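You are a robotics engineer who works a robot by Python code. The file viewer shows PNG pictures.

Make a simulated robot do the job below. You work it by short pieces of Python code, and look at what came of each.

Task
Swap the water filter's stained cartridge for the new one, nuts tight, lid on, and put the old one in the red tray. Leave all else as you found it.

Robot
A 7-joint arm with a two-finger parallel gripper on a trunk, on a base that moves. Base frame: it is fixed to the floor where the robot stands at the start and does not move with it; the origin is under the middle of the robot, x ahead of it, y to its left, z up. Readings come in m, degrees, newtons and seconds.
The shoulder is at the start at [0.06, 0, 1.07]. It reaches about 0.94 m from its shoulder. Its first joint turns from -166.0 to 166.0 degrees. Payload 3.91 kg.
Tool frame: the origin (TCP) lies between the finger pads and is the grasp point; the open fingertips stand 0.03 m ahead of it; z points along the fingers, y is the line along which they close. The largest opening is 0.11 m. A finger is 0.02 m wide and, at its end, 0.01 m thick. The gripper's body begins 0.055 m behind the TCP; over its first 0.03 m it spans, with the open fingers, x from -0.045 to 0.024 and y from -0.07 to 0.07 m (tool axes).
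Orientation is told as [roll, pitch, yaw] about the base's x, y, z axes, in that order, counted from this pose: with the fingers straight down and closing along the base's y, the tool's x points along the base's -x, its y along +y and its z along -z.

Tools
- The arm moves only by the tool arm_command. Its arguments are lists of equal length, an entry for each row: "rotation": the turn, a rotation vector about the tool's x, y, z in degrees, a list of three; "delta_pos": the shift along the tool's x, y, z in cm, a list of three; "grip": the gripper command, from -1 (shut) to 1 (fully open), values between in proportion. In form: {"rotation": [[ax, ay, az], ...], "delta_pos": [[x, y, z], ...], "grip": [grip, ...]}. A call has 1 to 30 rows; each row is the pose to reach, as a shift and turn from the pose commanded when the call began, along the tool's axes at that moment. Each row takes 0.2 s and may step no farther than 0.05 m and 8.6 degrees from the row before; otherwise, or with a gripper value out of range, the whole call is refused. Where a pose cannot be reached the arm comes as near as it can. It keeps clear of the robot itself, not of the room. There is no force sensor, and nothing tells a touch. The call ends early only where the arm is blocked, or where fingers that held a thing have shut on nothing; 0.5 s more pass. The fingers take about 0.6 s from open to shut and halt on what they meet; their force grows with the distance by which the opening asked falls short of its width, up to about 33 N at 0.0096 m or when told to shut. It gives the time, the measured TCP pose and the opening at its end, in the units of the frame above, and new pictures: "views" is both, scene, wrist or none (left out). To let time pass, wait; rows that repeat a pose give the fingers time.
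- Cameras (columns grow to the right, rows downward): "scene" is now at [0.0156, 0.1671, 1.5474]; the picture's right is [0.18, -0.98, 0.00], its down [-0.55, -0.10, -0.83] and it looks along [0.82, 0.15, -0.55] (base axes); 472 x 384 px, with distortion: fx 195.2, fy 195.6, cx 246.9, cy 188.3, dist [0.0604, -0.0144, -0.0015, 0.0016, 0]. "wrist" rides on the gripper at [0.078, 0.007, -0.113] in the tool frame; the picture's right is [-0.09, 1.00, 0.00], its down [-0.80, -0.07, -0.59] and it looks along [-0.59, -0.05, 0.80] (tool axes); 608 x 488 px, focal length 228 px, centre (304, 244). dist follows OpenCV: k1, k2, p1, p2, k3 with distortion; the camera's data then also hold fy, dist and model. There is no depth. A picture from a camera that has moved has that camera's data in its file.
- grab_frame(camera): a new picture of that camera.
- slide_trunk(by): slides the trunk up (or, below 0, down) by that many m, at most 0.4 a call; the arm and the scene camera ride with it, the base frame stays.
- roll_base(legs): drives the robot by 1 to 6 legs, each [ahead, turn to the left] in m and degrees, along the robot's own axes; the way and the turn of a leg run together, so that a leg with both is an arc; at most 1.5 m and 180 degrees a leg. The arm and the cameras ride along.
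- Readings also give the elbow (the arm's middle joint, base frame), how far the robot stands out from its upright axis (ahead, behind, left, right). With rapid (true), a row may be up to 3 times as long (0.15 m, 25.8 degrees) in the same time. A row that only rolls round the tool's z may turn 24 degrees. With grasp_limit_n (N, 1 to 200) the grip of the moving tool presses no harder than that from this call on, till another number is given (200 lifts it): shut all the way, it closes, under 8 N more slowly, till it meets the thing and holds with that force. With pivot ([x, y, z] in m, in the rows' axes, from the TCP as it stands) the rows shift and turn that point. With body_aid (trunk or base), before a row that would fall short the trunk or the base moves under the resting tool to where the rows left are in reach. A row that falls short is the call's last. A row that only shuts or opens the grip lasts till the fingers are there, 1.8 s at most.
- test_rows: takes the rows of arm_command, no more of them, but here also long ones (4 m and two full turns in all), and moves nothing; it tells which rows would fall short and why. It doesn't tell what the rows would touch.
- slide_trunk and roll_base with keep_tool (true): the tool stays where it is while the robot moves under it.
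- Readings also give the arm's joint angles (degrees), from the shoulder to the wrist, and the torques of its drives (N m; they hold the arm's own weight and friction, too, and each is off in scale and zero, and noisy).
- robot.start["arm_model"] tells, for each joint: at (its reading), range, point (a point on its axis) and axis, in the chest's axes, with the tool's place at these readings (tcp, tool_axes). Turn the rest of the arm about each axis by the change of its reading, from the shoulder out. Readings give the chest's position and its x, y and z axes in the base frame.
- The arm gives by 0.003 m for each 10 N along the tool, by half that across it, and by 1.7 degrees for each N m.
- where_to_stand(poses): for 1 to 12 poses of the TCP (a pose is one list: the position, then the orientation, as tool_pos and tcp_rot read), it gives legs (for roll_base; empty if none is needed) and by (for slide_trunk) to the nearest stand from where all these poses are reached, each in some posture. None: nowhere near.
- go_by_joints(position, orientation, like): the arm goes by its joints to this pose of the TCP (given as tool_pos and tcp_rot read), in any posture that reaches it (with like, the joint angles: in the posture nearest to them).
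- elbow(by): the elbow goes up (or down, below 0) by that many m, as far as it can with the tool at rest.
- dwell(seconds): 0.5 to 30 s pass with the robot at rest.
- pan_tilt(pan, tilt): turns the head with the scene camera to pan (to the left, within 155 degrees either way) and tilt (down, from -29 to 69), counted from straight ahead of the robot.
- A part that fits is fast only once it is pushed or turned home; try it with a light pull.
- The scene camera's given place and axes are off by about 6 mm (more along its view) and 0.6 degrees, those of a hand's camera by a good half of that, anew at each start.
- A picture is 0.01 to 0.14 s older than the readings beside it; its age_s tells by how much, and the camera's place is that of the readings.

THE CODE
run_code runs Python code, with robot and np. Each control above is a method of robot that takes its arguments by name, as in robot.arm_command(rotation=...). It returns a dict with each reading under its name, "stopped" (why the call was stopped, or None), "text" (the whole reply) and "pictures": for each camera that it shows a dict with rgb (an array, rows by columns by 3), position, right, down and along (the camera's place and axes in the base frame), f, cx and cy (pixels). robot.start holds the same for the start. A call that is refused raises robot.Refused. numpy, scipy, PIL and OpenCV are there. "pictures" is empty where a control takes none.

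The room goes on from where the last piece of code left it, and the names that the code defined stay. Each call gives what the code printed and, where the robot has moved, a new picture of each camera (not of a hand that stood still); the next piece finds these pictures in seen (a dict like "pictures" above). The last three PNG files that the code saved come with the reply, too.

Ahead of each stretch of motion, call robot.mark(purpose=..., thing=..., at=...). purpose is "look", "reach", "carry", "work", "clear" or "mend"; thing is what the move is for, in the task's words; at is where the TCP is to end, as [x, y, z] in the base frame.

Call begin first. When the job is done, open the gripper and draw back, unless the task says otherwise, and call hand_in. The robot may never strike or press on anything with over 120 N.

Request:
begin()

```text
The code runs in /workdir/runs/start0.
clock: 0.0
tool_pos: [0.286, -0.2098, 1.1397]
tcp_rot: [-0.1, 0.0, 0.1]
width: 0.1099
joint angles: [-5.2, -13.6, -41.0, 123.4, -9.6, 67.2, -31.2]
joint torques: [0.59, -2.63, 1.7, -8.79, -0.08, -0.06, 0.04]
elbow: [0.0002, -0.0303, 1.4449]
trunk travel left (down, up): [-0.515, 0.095]
robot x, y, heading: [0.0008, -0.0003, -0.0]
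stands out: [0.34, 0.25, 0.258, 0.28]
chest position: [-0.0001, -0.0003, 1.0701]
chest axes: [[1.0, 0.0, 0.0], [0.0, 1.0, 0.0], [0.0, 0.0, 1.0]]
head pan, tilt: [10.5, 33.7]
at 0 s; pictures: scene, wrist
```

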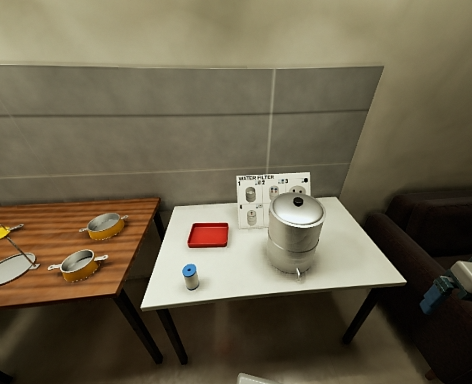

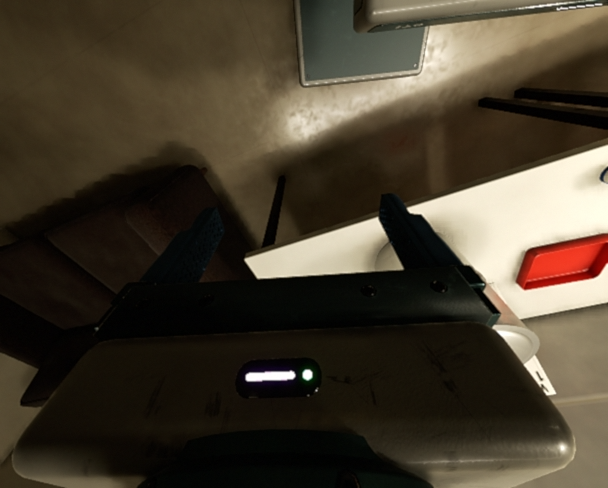

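```python
from PIL import Image
import cv2
print(robot.start.keys())
print(robot.start['arm_model'])
p=robot.start['pictures']['scene']
print({k:v for k,v in p.items() if k!='rgb'})
print({k:v for k,v in robot.start['pictures']['wrist'].items() if k!='rgb'})
def crop(p,box,s,name):
    im=Image.fromarray(p['rgb'] if isinstance(p,dict) else p).crop(box)
    im=im.resize((int(im.width*s),int(im.height*s)),Image.BICUBIC); im.save(name)
crop(p,(160,160,350,310),6,'a.png')
crop(p,(230,168,330,238),10,'b.png')
```

```text
dict_keys(['stopped', 'text', 'clock', 'tool_pos', 'tcp_rot', 'width', 'joint angles', 'joint torques', 'elbow', 'trunk travel left (down, up)', 'robot x, y, heading', 'stands out', 'chest position', 'chest axes', 'head pan, tilt', 'pictures', 'arm_model'])
{'at': [-5.23, -13.58, -40.99, 123.4, -9.61, 67.23, -31.2], 'range': [[-164.0, 164.0], [-84.0, 118.0], [-147.0, 147.0], [2.0, 147.0], [-164.0, 164.0], [-115.0, 115.0], [-172.0, 172.0]], 'point': [[0.06, 0.0, -0.1599], [0.06, 0.0, 0.0001], [0.0334, -0.0025, 0.1109], [0.001, -0.0303, 0.3761], [0.0984, -0.0967, 0.3671], [0.2861, -0.2104, 0.275], [0.2861, -0.2104, 0.205]], 'axis': [[0.0, 0.0, -1.0], [-0.0911, 0.9958, 0.0], [-0.2338, -0.0214, 0.972], [0.5661, 0.8098, 0.154], [0.7887, -0.4777, -0.3871], [0.5181, 0.8553, 0.0001], [0.0, 0.0001, -1.0]], 'slides': [False, False, False, False, False, False, False], 'tcp': [0.2861, -0.2104, 0.07], 'tool_axes': [[-1.0, 0.0001, 0.0], [0.0001, 1.0, 0.0001], [0.0, 0.0001, -1.0]]}
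{'position': array([0.0156, 0.1671, 1.5474]), 'right': array([ 0.1818, -0.9833,  0.    ]), 'down': array([-0.5455, -0.1009, -0.832 ]), 'along': array([ 0.8182,  0.1513, -0.5547]), 'f': 195.2, 'cx': 246.9, 'cy': 188.3, 'fy': 195.6, 'dist': array([ 0.0604, -0.0144, -0.0015,  0.0016,  0.    ]), 'model': 'radial', 'age_s': 0.048}
{'position': array([ 0.2088, -0.2039,  1.2539]), 'right': array([8.790e-02, 9.961e-01, 8.000e-04]), 'down': array([ 0.8011, -0.0711,  0.5943]), 'along': array([ 0.5921, -0.0516, -0.8042]), 'f': 228.4, 'cx': 304.0, 'cy': 244.0, 'age_s': 0.031}
at 0 s; pictures: a.png, b.png
```

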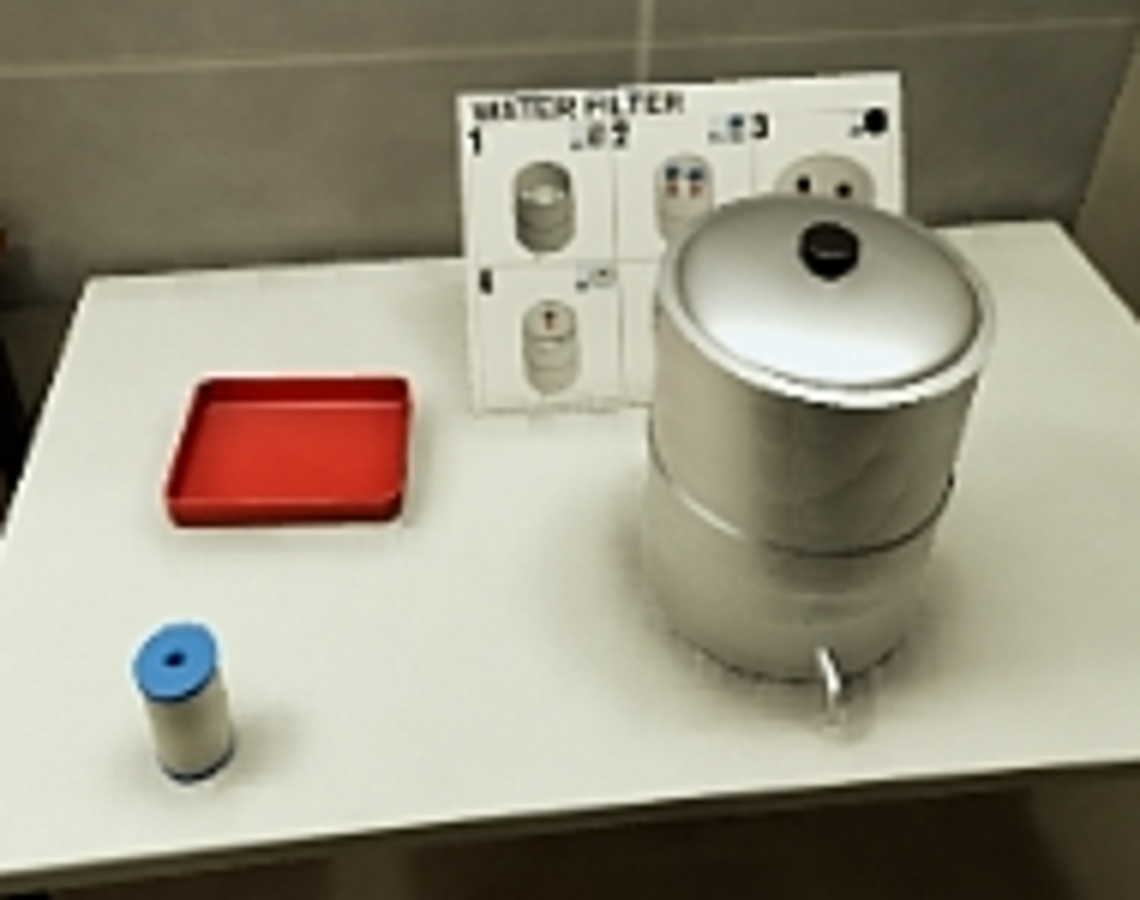

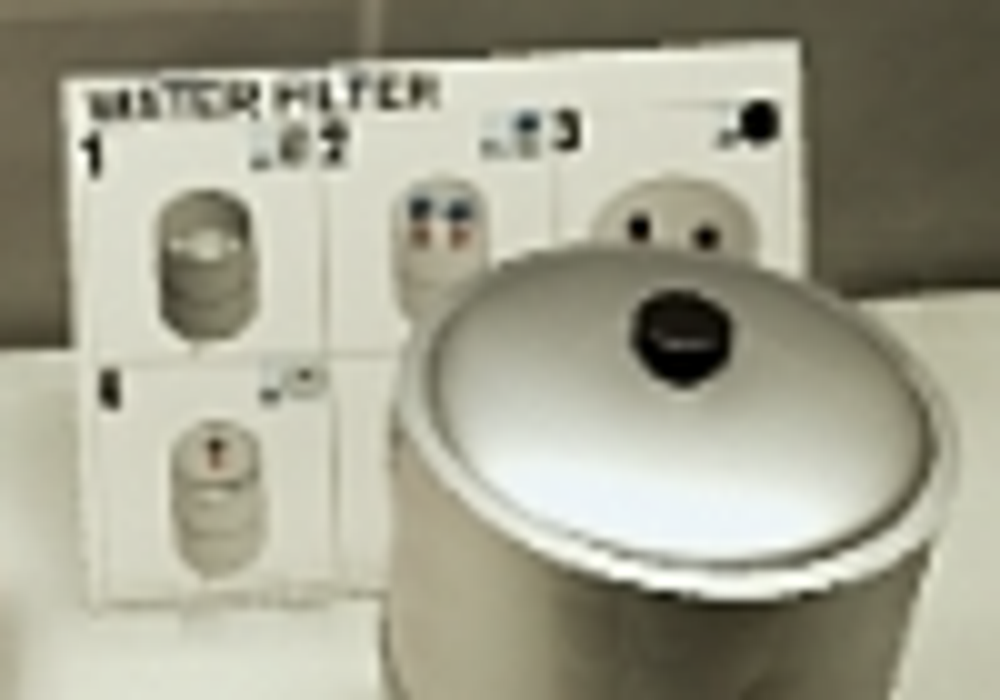

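```python
from scipy.spatial.transform import Rotation as Rot
np.set_printoptions(precision=4,suppress=True)
def ray(p,u,v):
    if 'dist' in p:
        K=np.array([[p['f'],0,p['cx']],[0,p['fy'],p['cy']],[0,0,1]])
        x,y=cv2.undistortPoints(np.array([[[u,v]]],float),K,np.array(p['dist']))[0,0]
    else:
        x=(u-p['cx'])/p['f'];y=(v-p['cy'])/p['f']
    d=p['along']+x*p['right']+y*p['down']
    return np.array(p['position']),d/np.linalg.norm(d)
def onz(p,u,v,z):
    o,d=ray(p,u,v);return o+d*(z-o[2])/d[2]
def proj(p,X):
    X=np.atleast_2d(X)-p['position']
    c=np.stack([X@p['right'],X@p['down'],X@p['along']],1)
    K=np.array([[p['f'],0,p['cx']],[0,p.get('fy',p['f']),p['cy']],[0,0,1]])
    return cv2.projectPoints(c,np.zeros(3),np.zeros(3),K,np.array(p.get('dist',np.zeros(5))))[0][:,0]
def tri(obs):
    A=np.zeros((3,3));b=np.zeros(3)
    for p,u,v in obs:
        o,d=ray(p,u,v);M=np.eye(3)-np.outer(d,d);A+=M;b+=M@o
    X=np.linalg.solve(A,b)
    return X,[proj(p,X)[0]-[u,v] for p,u,v in obs]
S0=robot.start['pictures']['scene'];W0=robot.start['pictures']['wrist']
print(tri([(S0,406,282),(W0,245,257.5)]))
crop(W0,(440,140,608,400),5,'a.png')
crop(S0,(130,180,420,380),4,'b.png')
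```

```text
(array([ 0.6494, -0.4273,  0.7061]), [array([-0.0204,  0.2639]), array([-0.0206,  0.3762])])
at 0 s; pictures: a.png, b.png
```

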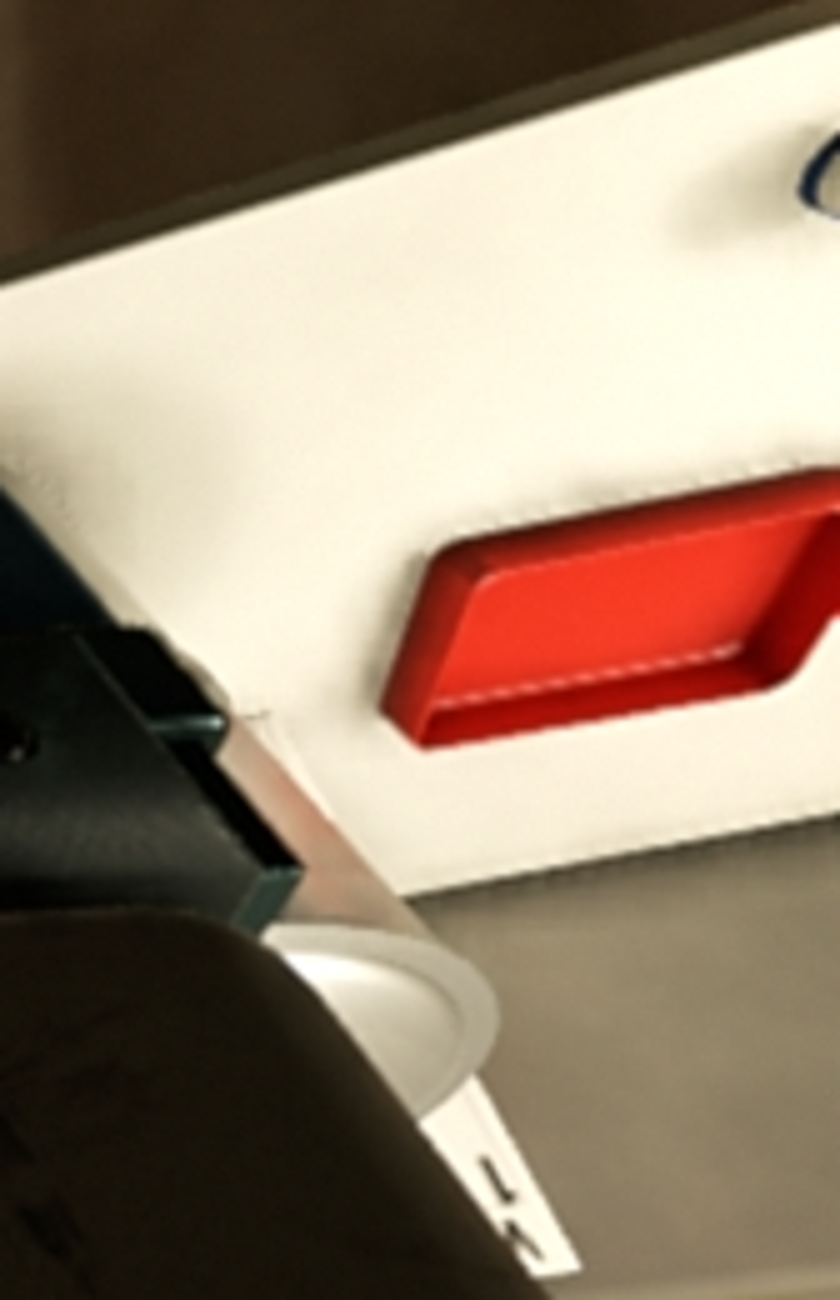

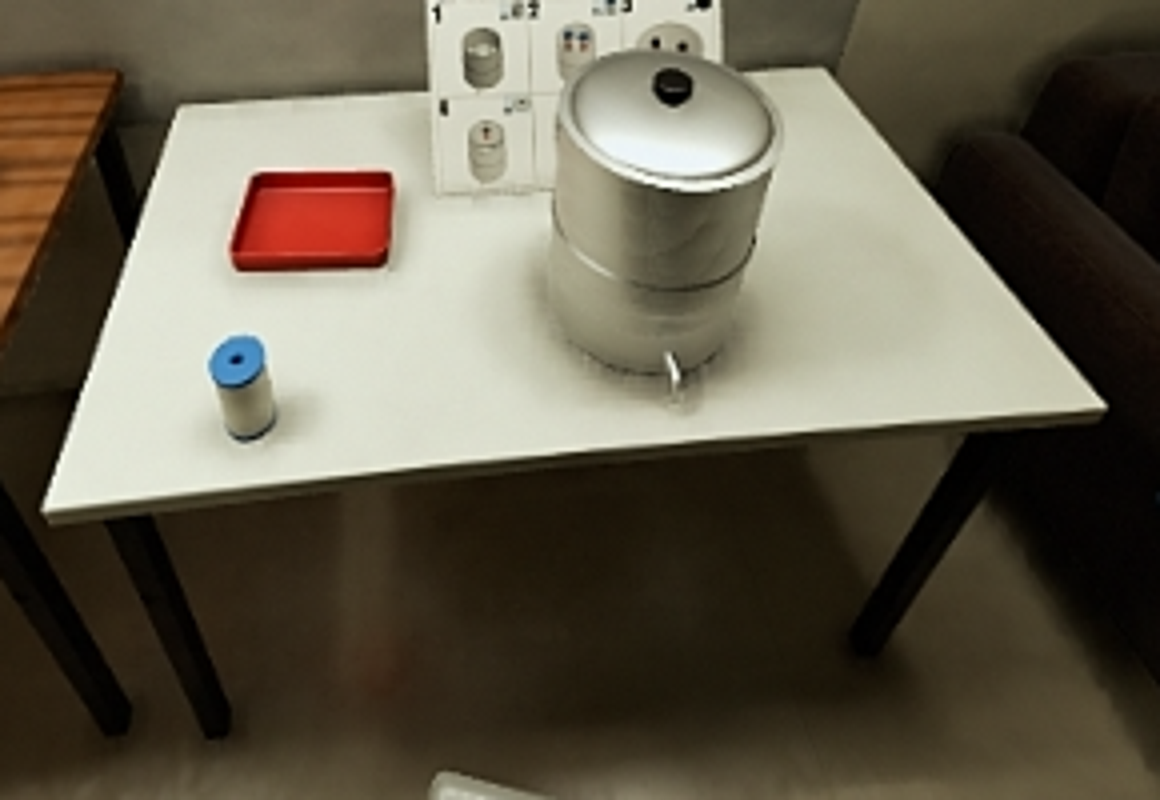

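```python
zt=0.71
for n,(u,v) in dict(FL=(140.5,307.5),FR=(406,281),BL=(174,205.5),BR=(336,196.5),new=(192,284.5),trayFL=(188,247),trayFR=(226,246),potfront=(291,273),cardL=(238.5,228),potL=(267,258),potR=(314,258)).items():
    print(n,onz(S0,u,v,zt))
print(tri([(S0,236,175.3),(W0,555.7,393.3)]))
print(tri([(S0,226,242.7),(W0,535.3,254.7)]),tri([(S0,228,222.7),(W0,524,289)]))
for z in (0.95,1.0,1.05): print(z,onz(S0,297.3,209.5,z),onz(S0,269,208,z),onz(S0,325.5,211,z),onz(S0,298,200,z))
print(onz(S0,184,364,0),onz(S0,346,343,0))
```

```text
FL [0.3337 0.6571 0.71  ]
FR [ 0.653  -0.4274  0.71  ]
BL [0.9537 0.8441 0.71  ]
BR [ 1.2621 -0.2529  0.71  ]
new [0.4554 0.4951 0.71  ]
trayFL [0.643  0.6009 0.71  ]
trayFR [0.6847 0.4046 0.71  ]
potfront [0.5905 0.0652 0.71  ]
cardL [0.8258 0.3676 0.71  ]
potL [0.6503 0.1822 0.71  ]
potR [ 0.6952 -0.0476  0.71  ]
(array([0.9391, 0.3993, 1.0027]), [array([ 0.1066, -0.2517]), array([-0.024 , -0.5759])])
(array([0.6589, 0.3938, 0.7677]), [array([ 0.0129, -0.0734]), array([-0.0109, -0.0664])]) (array([0.7906, 0.4188, 0.7761]), [array([-0.0277,  0.0652]), array([-0.0065,  0.1908])])
0.95 [0.7627 0.0632 0.95  ] [0.7491 0.1952 0.95  ] [ 0.7759 -0.0641  0.95  ] [0.8391 0.0576 0.95  ]
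1.0 [0.7001 0.0719 1.    ] [0.6877 0.1928 1.    ] [ 0.7123 -0.0447  1.    ] [0.7702 0.0668 1.    ]
1.05 [0.6376 0.0806 1.05  ] [0.6263 0.1905 1.05  ] [ 0.6486 -0.0254  1.05  ] [0.7012 0.0759 1.05  ]
[0.3653 0.6164 0.    ] [ 0.6545 -0.3598  0.    ]
at 0 s; pictures: none, as the robot has not moved
```

```python
robot.mark(purpose="reach",thing="water filter's lid",at=[0.51,-0.10,1.22])
r=robot.slide_trunk(by=0.08)
S1=robot.grab_frame(camera='scene')['pictures']['scene']
W1=robot.grab_frame(camera='wrist')['pictures']['wrist']
r=robot.roll_base(legs=[[0.18,16]])
print(r['text'])
r=robot.pan_tilt(pan=-5,tilt=52)
S2=r['pictures']['scene']
print({k:v for k,v in S2.items() if k!='rgb'})
crop(S2,(100,60,420,300),4,'a.png')
```

```text
clock: 3.5
tool_pos: [0.5091, -0.0987, 1.2201]
tcp_rot: [-0.1, 0.0, 16.0]
width: 0.1099
joint angles: [-5.0, -13.5, -40.7, 123.5, -9.5, 67.2, -31.2]
joint torques: [0.56, -2.87, 1.59, -8.69, -0.05, -0.06, 0.04]
elbow: [0.1841, -0.0048, 1.5274]
trunk travel left (down, up): [-0.595, 0.015]
robot x, y, heading: [0.1747, 0.0225, 16.0]
stands out: [0.34, 0.259, 0.258, 0.28]
chest position: [0.1761, 0.0244, 1.1503]
chest axes: [[0.9613, 0.2756, 0.0003], [-0.2756, 0.9613, 0.0], [-0.0003, -0.0001, 1.0]]
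head pan, tilt: [10.5, 33.7]
{'position': array([0.1384, 0.1625, 1.5997]), 'right': array([ 0.1913, -0.9815,  0.    ]), 'down': array([-0.7736, -0.1508, -0.6155]), 'along': array([ 0.6042,  0.1177, -0.7881]), 'f': 195.2, 'cx': 246.9, 'cy': 188.3, 'fy': 195.6, 'dist': array([ 0.0604, -0.0144, -0.0015,  0.0016,  0.    ]), 'model': 'radial', 'age_s': 0.032}
at 5 s; pictures: scene, wrist, a.png
```

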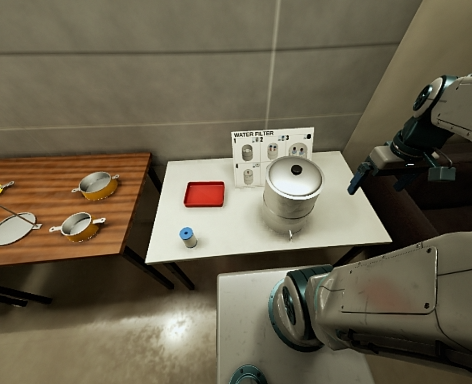

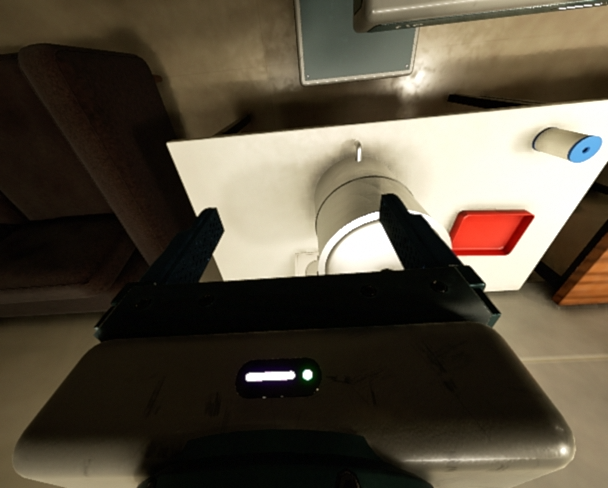

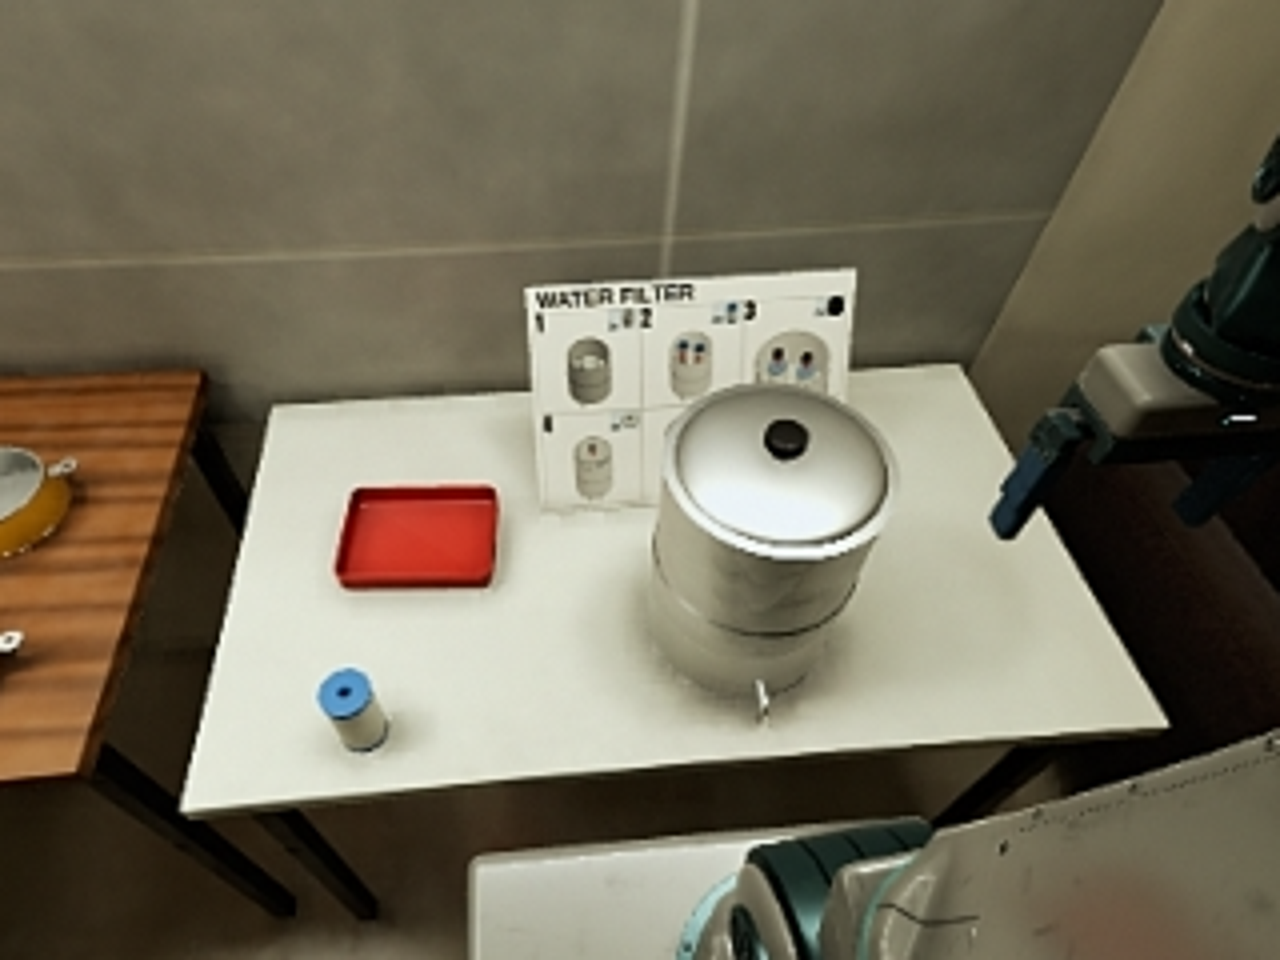

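```python
def avg(cam,n=6):
    ps=[robot.grab_frame(camera=cam)['pictures'][cam] for i in range(n)]
    p=dict(ps[-1]);p['rgb']=np.mean([q['rgb'] for q in ps],0).round().astype(np.uint8);return p
from PIL import ImageDraw
def gcrop(p,box,s,name,step=10,gamma=1.0,pts=None,lines=None):
    a=p['rgb'] if isinstance(p,dict) else p
    a=(255*(a/255.)**gamma).astype(np.uint8)
    im=Image.fromarray(a).crop(box); im=im.resize((int(im.width*s),int(im.height*s)),Image.BICUBIC)
    d=ImageDraw.Draw(im)
    f=lambda u,v:((u+.5-box[0])*s,(v+.5-box[1])*s)
    for u in range((box[0]//step+1)*step,box[2],step):
        x=f(u,0)[0];d.line([(x,0),(x,8)],fill=(255,0,255));d.text((x+2,8),str(u),fill=(255,0,255))
    for v in range((box[1]//step+1)*step,box[3],step):
        y=f(0,v)[1];d.line([(0,y),(8,y)],fill=(255,0,255));d.text((10,y-4),str(v),fill=(255,0,255))
    if pts is not None:
        for u,v in pts:
            x,y=f(u,v);d.ellipse([x-1.2,y-1.2,x+1.2,y+1.2],fill=(0,255,0))
    im.save(name)
S2=avg('scene');W2=avg('wrist')
gcrop(S2,(225,120,335,250),9,'a.png')
gcrop(W2,(300,90,608,300),4,'b.png',20)
gcrop(S2,(135,170,235,275),10,'c.png')
```

```text
at 5 s; pictures: a.png, b.png, c.png
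```

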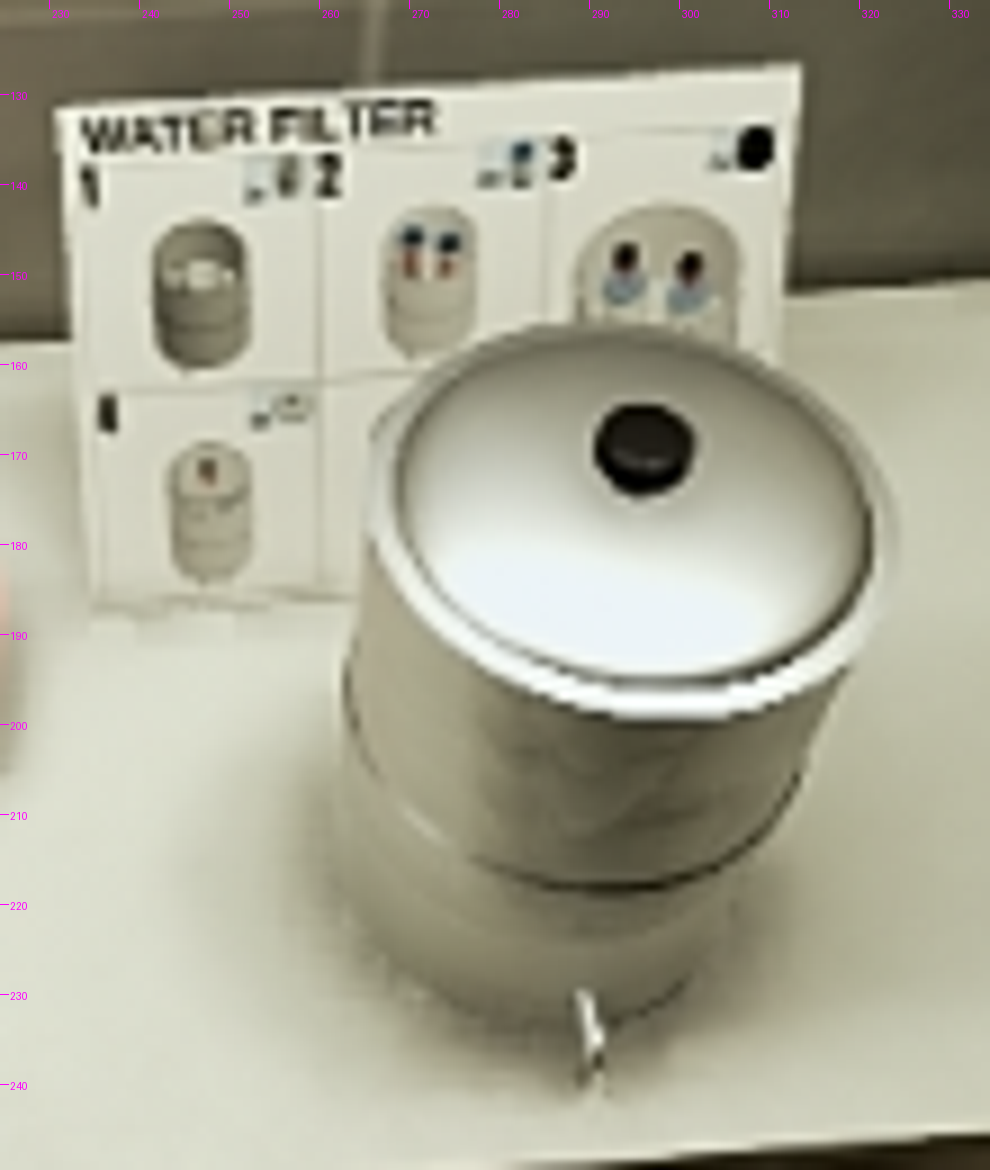

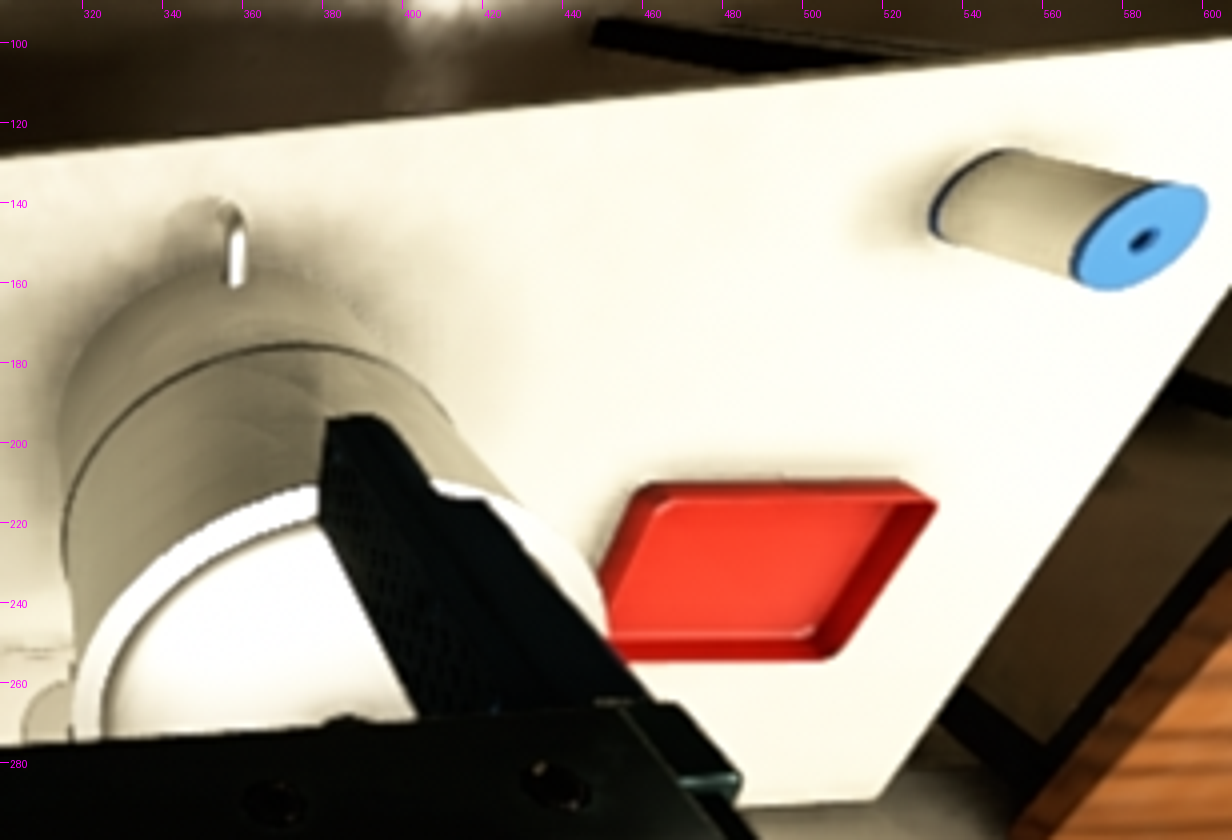

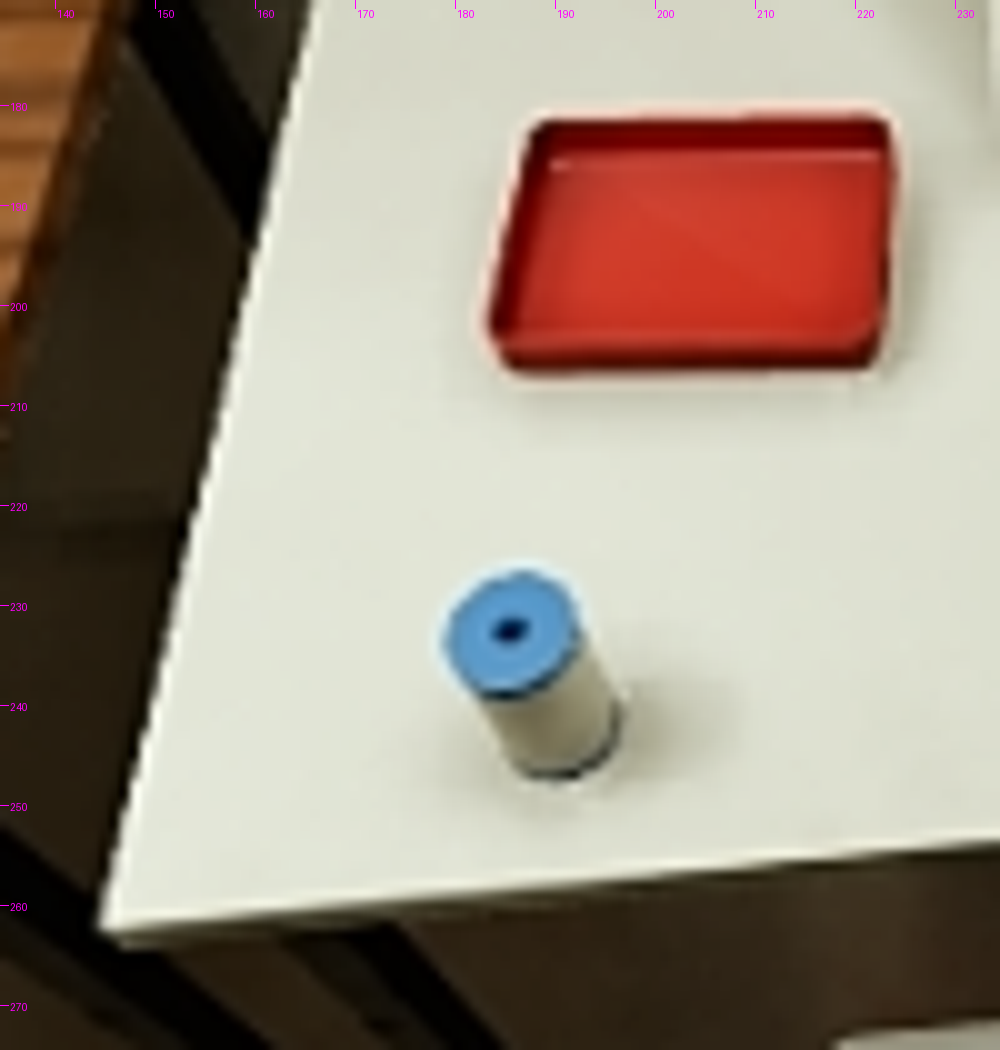

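```python
from scipy.optimize import least_squares
print('new top',tri([(S2,185.6,232.4),(W2,585.3,149.3)]))
print('BL',tri([(S2,167.7,161),(W2,518.7,289)]))
print('FR',tri([(S2,391.5,240.5),(W2,166,142)]))
print('trayFL',tri([(S2,183.5,203),(W2,534,215)]),'trayBL',tri([(S2,187.7,181.5),(W2,507,254.3)]))
def fitcirc(obs,x0,fix={}):
    # obs: list of (pic, pts); params x,y,z,r
    idx=[i for i in range(4) if i not in fix]
    def full(q):
        x=np.array(x0,float);x[idx]=q
        for k,v in fix.items():x[k]=v
        return x
    th=np.linspace(0,2*np.pi,721)
    def res(q):
        x=full(q);out=[]
        C=np.stack([x[0]+x[3]*np.cos(th),x[1]+x[3]*np.sin(th),x[2]+0*th],1)
        for p,pts in obs:
            c=proj(p,C).astype(np.float64)
            for pt in pts:
                i=min(np.argmin(((c-pt)**2).sum(1)),719);t=c[i+1]-c[i];t/=np.linalg.norm(t)
                e=np.array(pt)-c[i];out.append(t[0]*e[1]-t[1]*e[0])
        return np.array(out)
    s=least_squares(res,np.array(x0,float)[idx],loss='soft_l1',x_scale=0.01)
    return full(s.x),np.sqrt(np.mean(res(s.x)**2))
def un(box,s,pts): return [(x/s+box[0]-.5,y/s+box[1]-.5) for x,y in pts]
a=un((225,120),9,[(368,490),(378,555),(430,630),(520,690),(660,722),(790,702),(870,635),(900,540),(870,450),(760,360),(600,322),(470,348)])
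b=un((300,90),4,[(74,700),(95,625),(150,565),(230,515),(310,486),(450,480),(520,503),(590,570),(607,625)])
print('lid rim',fitcirc([(S2,a),(W2,b)],[.7,.07,1,.12]))
a=un((225,120),9,[(347,690),(380,765),(480,858),(620,888),(740,856),(798,778)])
b=un((300,90),4,[(64,540),(85,465),(160,388),(300,344),(390,365),(445,410)])
print('seam',fitcirc([(S2,a),(W2,b)],[.7,.07,.9,.12]))
a=un((135,170),10,[(555,778),(600,762),(618,720),(520,768)])
b=un((300,90),4,[(930,220),(950,180),(985,155),(1010,149),(940,240)])
print('newbase',fitcirc([(S2,a),(W2,b)],[.45,.49,.74,.03]))
for z in (1.02,1.04,1.06,1.08): print(onz(S2,296,168.5,z),onz(S0,297.9,200,z))
```

```text
new top (array([0.4437, 0.4838, 0.8366]), [array([0.0374, 0.1092]), array([0.0203, 0.284 ])])
BL (array([0.923 , 0.8218, 0.7314]), [array([ 0.0184, -0.2281]), array([-0.0123, -0.328 ])])
FR (array([ 0.6293, -0.4137,  0.7354]), [array([1.6329, 0.6896]), array([2.6621, 1.5426])])
trayFL (array([0.6212, 0.585 , 0.7675]), [array([0.0226, 0.0541]), array([0.0203, 0.1486])]) trayBL (array([0.7662, 0.622 , 0.7592]), [array([0.0172, 0.0276]), array([0.0178, 0.095 ])])
lid rim (array([0.677 , 0.0783, 1.0259, 0.1153]), np.float64(0.432683678183911))
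seam (array([0.6754, 0.0767, 0.8898, 0.1136]), np.float64(0.4085987045770791))
newbase (array([0.444 , 0.4848, 0.736 , 0.0262]), np.float64(0.19131275831818112))
[0.721  0.0726 1.02  ] [0.7425 0.0709 1.02  ]
[0.7009 0.0757 1.04  ] [0.7149 0.0745 1.04  ]
[0.6808 0.0788 1.06  ] [0.6874 0.0782 1.06  ]
[0.6607 0.0819 1.08  ] [0.6598 0.0818 1.08  ]
at 5 s; pictures: none, as the robot has not moved
```

```python
from scipy.spatial.transform import Slerp
R0=np.diag([-1.,1,-1])
def Rm(rpy): return Rot.from_euler('xyz',rpy,degrees=True).as_matrix()@R0
class St: pass
st=St(); st.r=r; st.p=np.array(r['tool_pos']); st.rpy=np.array(r['tcp_rot'],float); st.g=1.0
def G(w): return float(np.clip(w/0.11*2-1,-1,1))
def rows_for(P,RPY,Gs):
    Rc=Rm(st.rpy)
    dp=[(Rc.T@(np.array(p)-st.p)*100).tolist() for p in P]
    rv=[Rot.from_matrix(Rc.T@Rm(e)).as_rotvec(degrees=True).tolist() for e in RPY]
    return dict(rotation=rv,delta_pos=dp,grip=[float(g) for g in Gs])
def show(r):
    print('t',r['clock'],'pos',r['tool_pos'],'rot',r['tcp_rot'],'w',r['width'],'stop',r['stopped'],'\n  q',r['joint angles'],'tau',r['joint torques'],'err mm',((np.array(r['tool_pos'])-st.p)*1000).round(1))
def send(P,RPY,Gs,quiet=False,**kw):
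    for i in range(0,len(P),30):
        rows=rows_for(P[i:i+30],RPY[i:i+30],Gs[i:i+30])
        r=robot.arm_command(**rows,**kw); st.r=r
        j=min(i+30,len(P))-1
        st.p=np.array(P[j],float);st.rpy=np.array(RPY[j],float);st.g=Gs[j]
        if r['stopped']:
            print('STOPPED',r['text']); st.p=np.array(r['tool_pos']); st.rpy=np.array(r['tcp_rot'],float); raise RuntimeError('stopped')
    if not quiet: show(r)
    return r
def plan(wps,v=0.2,w=35,blend=0.04,nmin=2):
    # wps: (pos, yaw or rpy or None, grip or None); rounded corners, eased ends
    K=[np.r_[st.p,st.rpy,st.g]]
    for p,e,g in wps:
        e=K[-1][3:6] if e is None else (np.array([0,0,e],float) if np.isscalar(e) else np.array(e,float))
        K.append(np.r_[K[-1][:3] if p is None else p,e,K[-1][6] if g is None else g])
    K=np.array(K);D=[K[0]]
    for i in range(1,len(K)-1):
        a,b,c=K[i-1],K[i],K[i+1]
        fa=min(.5,blend/max(np.linalg.norm(b[:3]-a[:3]),1e-6));fc=min(.5,blend/max(np.linalg.norm(c[:3]-b[:3]),1e-6))
        A=b+(a-b)*fa;C=b+(c-b)*fc
        for t in np.linspace(0,1,12): D.append((1-t)**2*A+2*t*(1-t)*b+t*t*C)
    D.append(K[-1]);D=np.array(D);d=np.diff(D,axis=0)
    dt=np.maximum(np.maximum(np.linalg.norm(d[:,:3],axis=1)/v,np.linalg.norm(d[:,3:6],axis=1)/w),1e-7)
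    T=np.r_[0,np.cumsum(dt)]
    n=nmin
    while True:
        k=np.arange(n);wt=np.minimum(1,np.minimum((k+1)/2.5,(n-k)/3))
        if T[-1]*wt.max()/wt.sum()<=0.2: break
        n+=1
    s=np.cumsum(wt)/wt.sum()*T[-1]
    X=np.stack([np.interp(s,T,D[:,j]) for j in range(7)],1)
    return X[:,:3],X[:,3:6],X[:,6]
def go(wps,v=0.2,w=35,blend=0.04,nmin=2,**kw): return send(*plan(wps,v,w,blend,nmin),**kw)
def test(wps,v=0.24,w=40,blend=0.04):
    P,E,Gs=plan(wps,v,w,blend);k=max(1,int(np.ceil(len(P)/30)))
    print(robot.test_rows(**rows_for(P[::-k][::-1],E[::-k][::-1],Gs[::-k][::-1]))['text'])
def grip(g,**kw): return send([st.p],[st.rpy],[g],**kw)
robot.mark(purpose="reach",thing="lid",at=[0.677,0.078,1.078])
go([([0.665,0.065,1.135],16,G(0.08))])
W3=avg('wrist');S3=avg('scene')
gcrop(W3,(130,20,490,300),3.5,'a.png',20,gamma=0.7)
```

```text
t 6.8 pos [0.6644, 0.0648, 1.1349] rot [0.2, -0.2, 15.9] w 0.0815 stop None 
  q [-12.9, 15.0, -29.9, 111.9, 9.3, 55.4, -21.4] tau [0.92, -13.6, -0.65, -7.89, 0.05, -0.14, 0.0] err mm [-0.6 -0.2 -0.1]
at 7 s; pictures: scene, wrist, a.png
```

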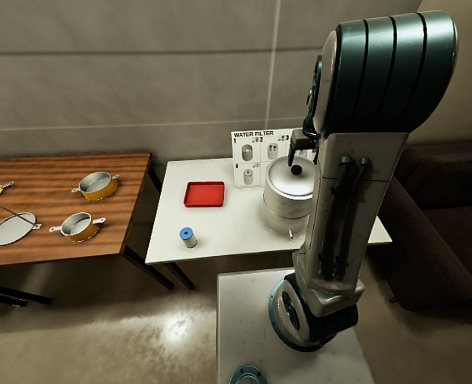

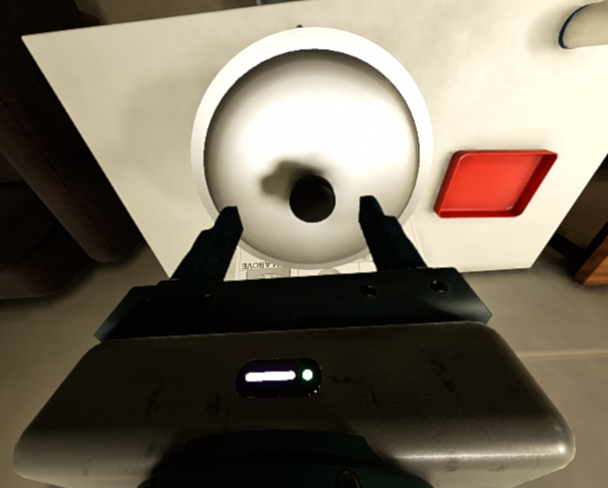

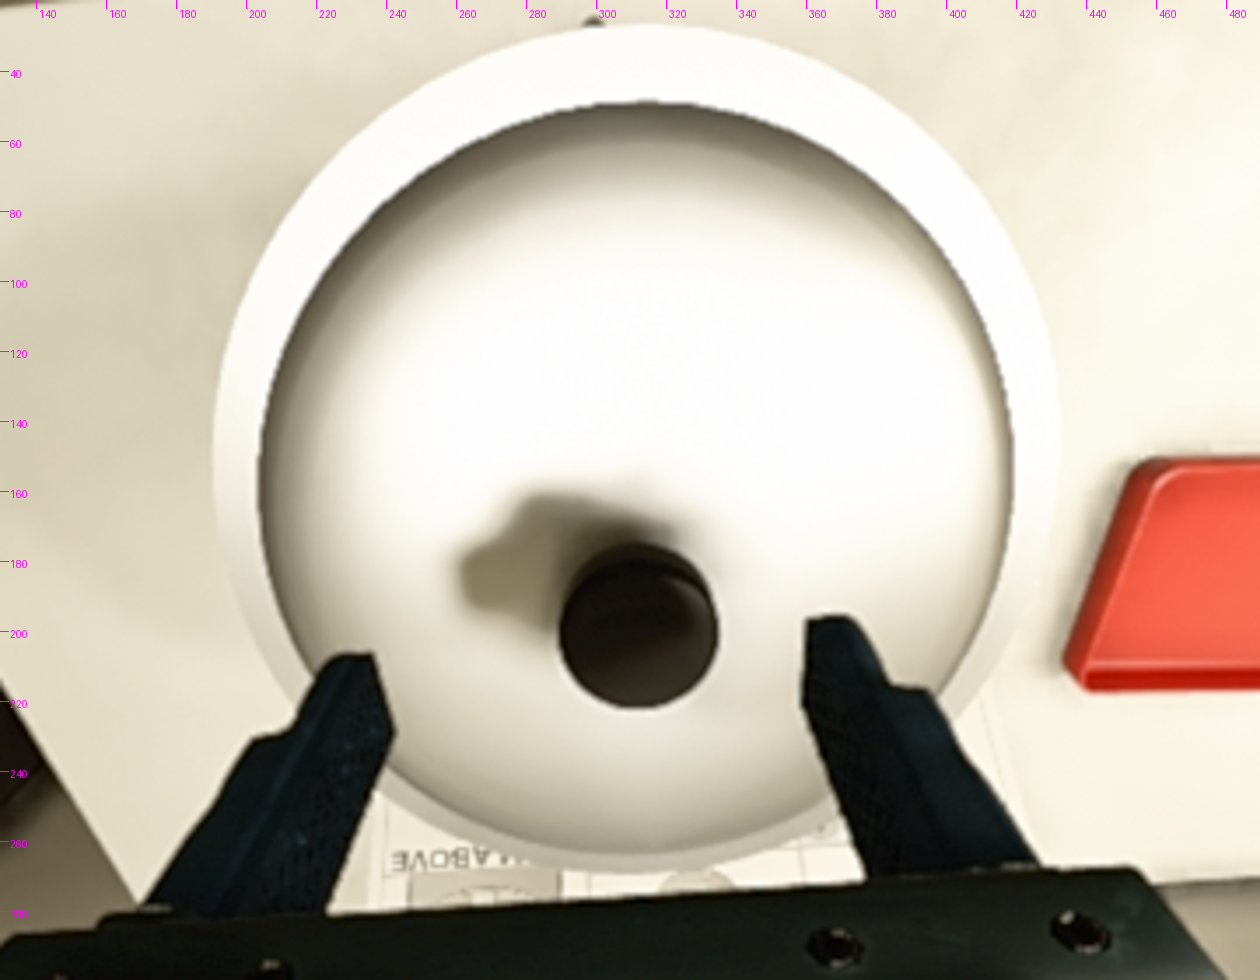

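```python
rimS=un((225,120),9,[(368,490),(378,555),(430,630),(520,690),(660,722),(790,702),(870,635),(900,540),(870,450),(760,360),(600,322),(470,348)])
rimW2=un((300,90),4,[(74,700),(95,625),(150,565),(230,515),(310,486),(450,480),(520,503),(590,570),(607,625)])
rimW3=un((130,20),3.5,[(213,450),(240,300),(330,155),(480,52),(640,22),(800,55),(940,160),(1030,300),(1060,450),(1020,625),(640,873),(500,852),(780,848),(250,625)])
print('rim',fitcirc([(S2,rimS),(W2,rimW2),(W3,rimW3)],[.7,.07,1,.12]))
print('rim',fitcirc([(W2,rimW2),(W3,rimW3)],[.7,.07,1,.12]))
kS=un((225,120),9,[(596,440),(610,412),(642,403),(680,414),(694,442)])
kW=un((130,20),3.5,[(559,632),(580,686),(637,710),(695,688),(719,635),(638,560)])
print('knob',fitcirc([(S2,kS),(W3,kW)],[.677,.078,1.06,.02]))
print(proj(W3,[st.p+Rm(st.rpy)@np.array([x,y,0.03]) for x in (-.007,0,.007) for y in (-.0407,.0407)]))
gcrop(W3,(220,150,400,290),7,'a.png',10,gamma=0.5)
gcrop(S3,(260,130,330,210),12,'b.png',10,gamma=0.7)
```

```text
rim (array([0.6719, 0.0728, 1.0332, 0.1132]), np.float64(1.029318159296811))
rim (array([0.6716, 0.0724, 1.0342, 0.1127]), np.float64(0.8029955365709365))
knob (array([0.6786, 0.0749, 1.059 , 0.021 ]), np.float64(0.5795055373899082))
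[[250.1984 224.6485]
 [361.9958 215.9364]
 [247.9677 216.3376]
 [362.616  207.1816]
 [245.6209 207.5942]
 [363.2692 197.9591]]
at 7 s; pictures: a.png, b.png
```

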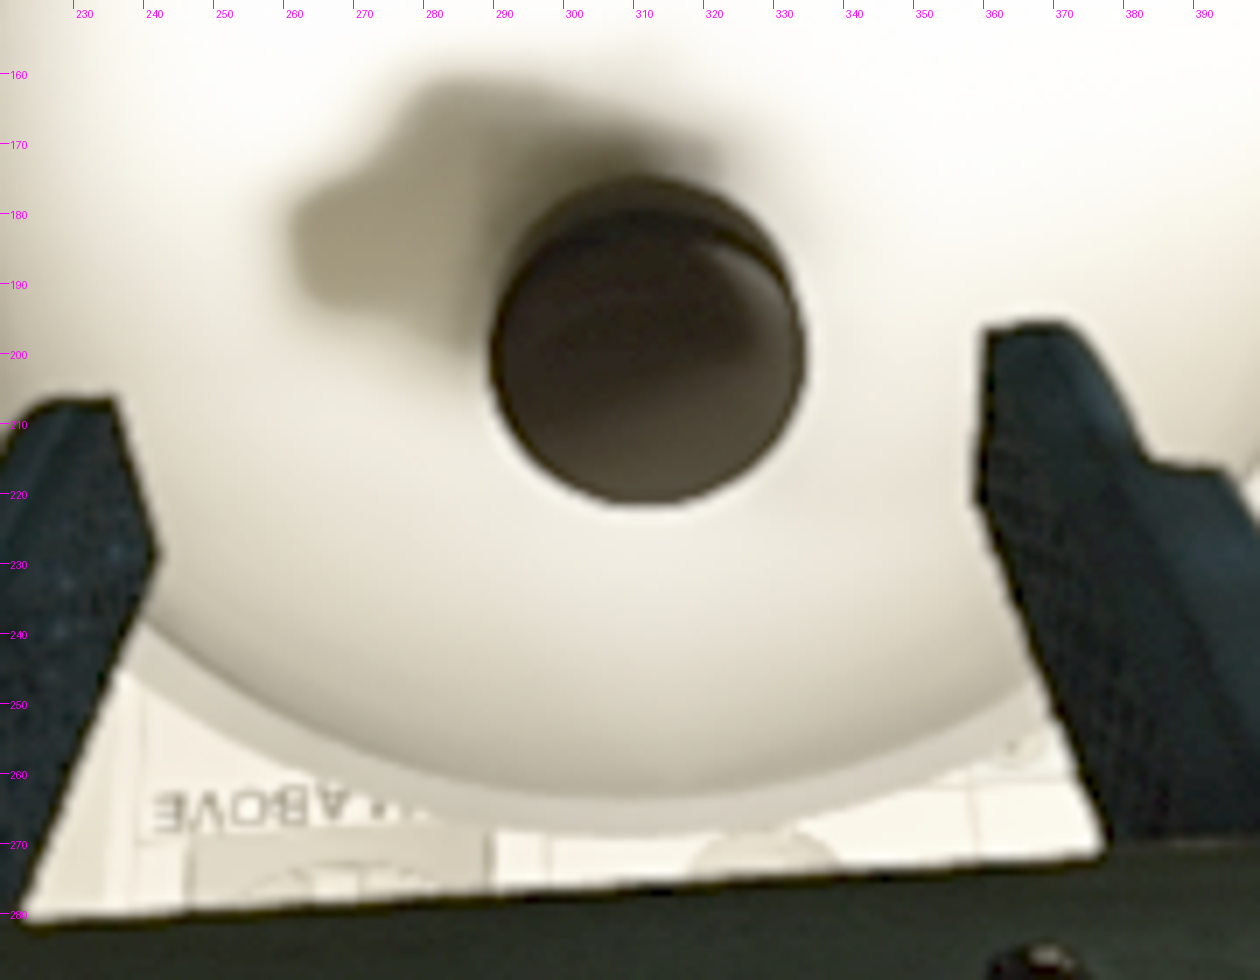

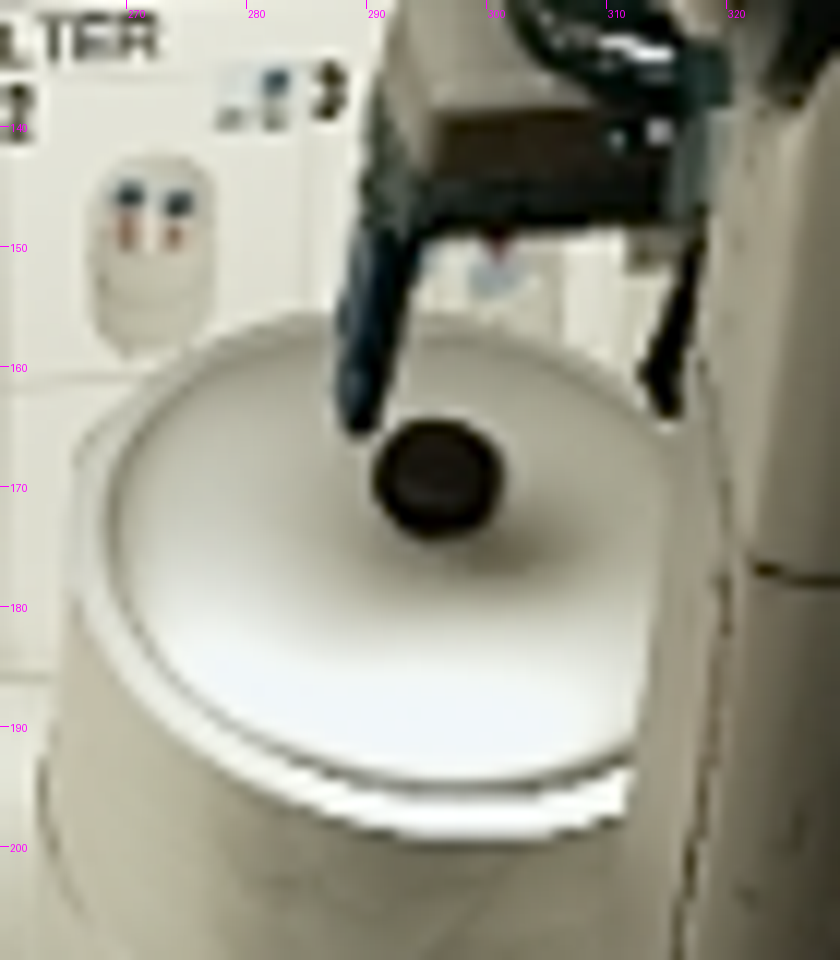

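```python
gcrop(W2,(150,125,420,290),4.5,'a.png',10,gamma=0.5)
gcrop(W3,(420,0,608,290),4,'b.png',10,gamma=0.8)
gcrop(W3,(0,10,80,70),10,'c.png',10,gamma=0.8)
print({k:v for k,v in W3.items() if k!='rgb'})
```

```text
{'position': array([0.5887, 0.0496, 1.2484]), 'right': array([-0.1893,  0.9819,  0.002 ]), 'down': array([0.7894, 0.1511, 0.595 ]), 'along': array([ 0.584 ,  0.1142, -0.8037]), 'f': 228.4, 'cx': 304.0, 'cy': 244.0, 'age_s': 0.049}
at 7 s; pictures: a.png, b.png, c.png
```

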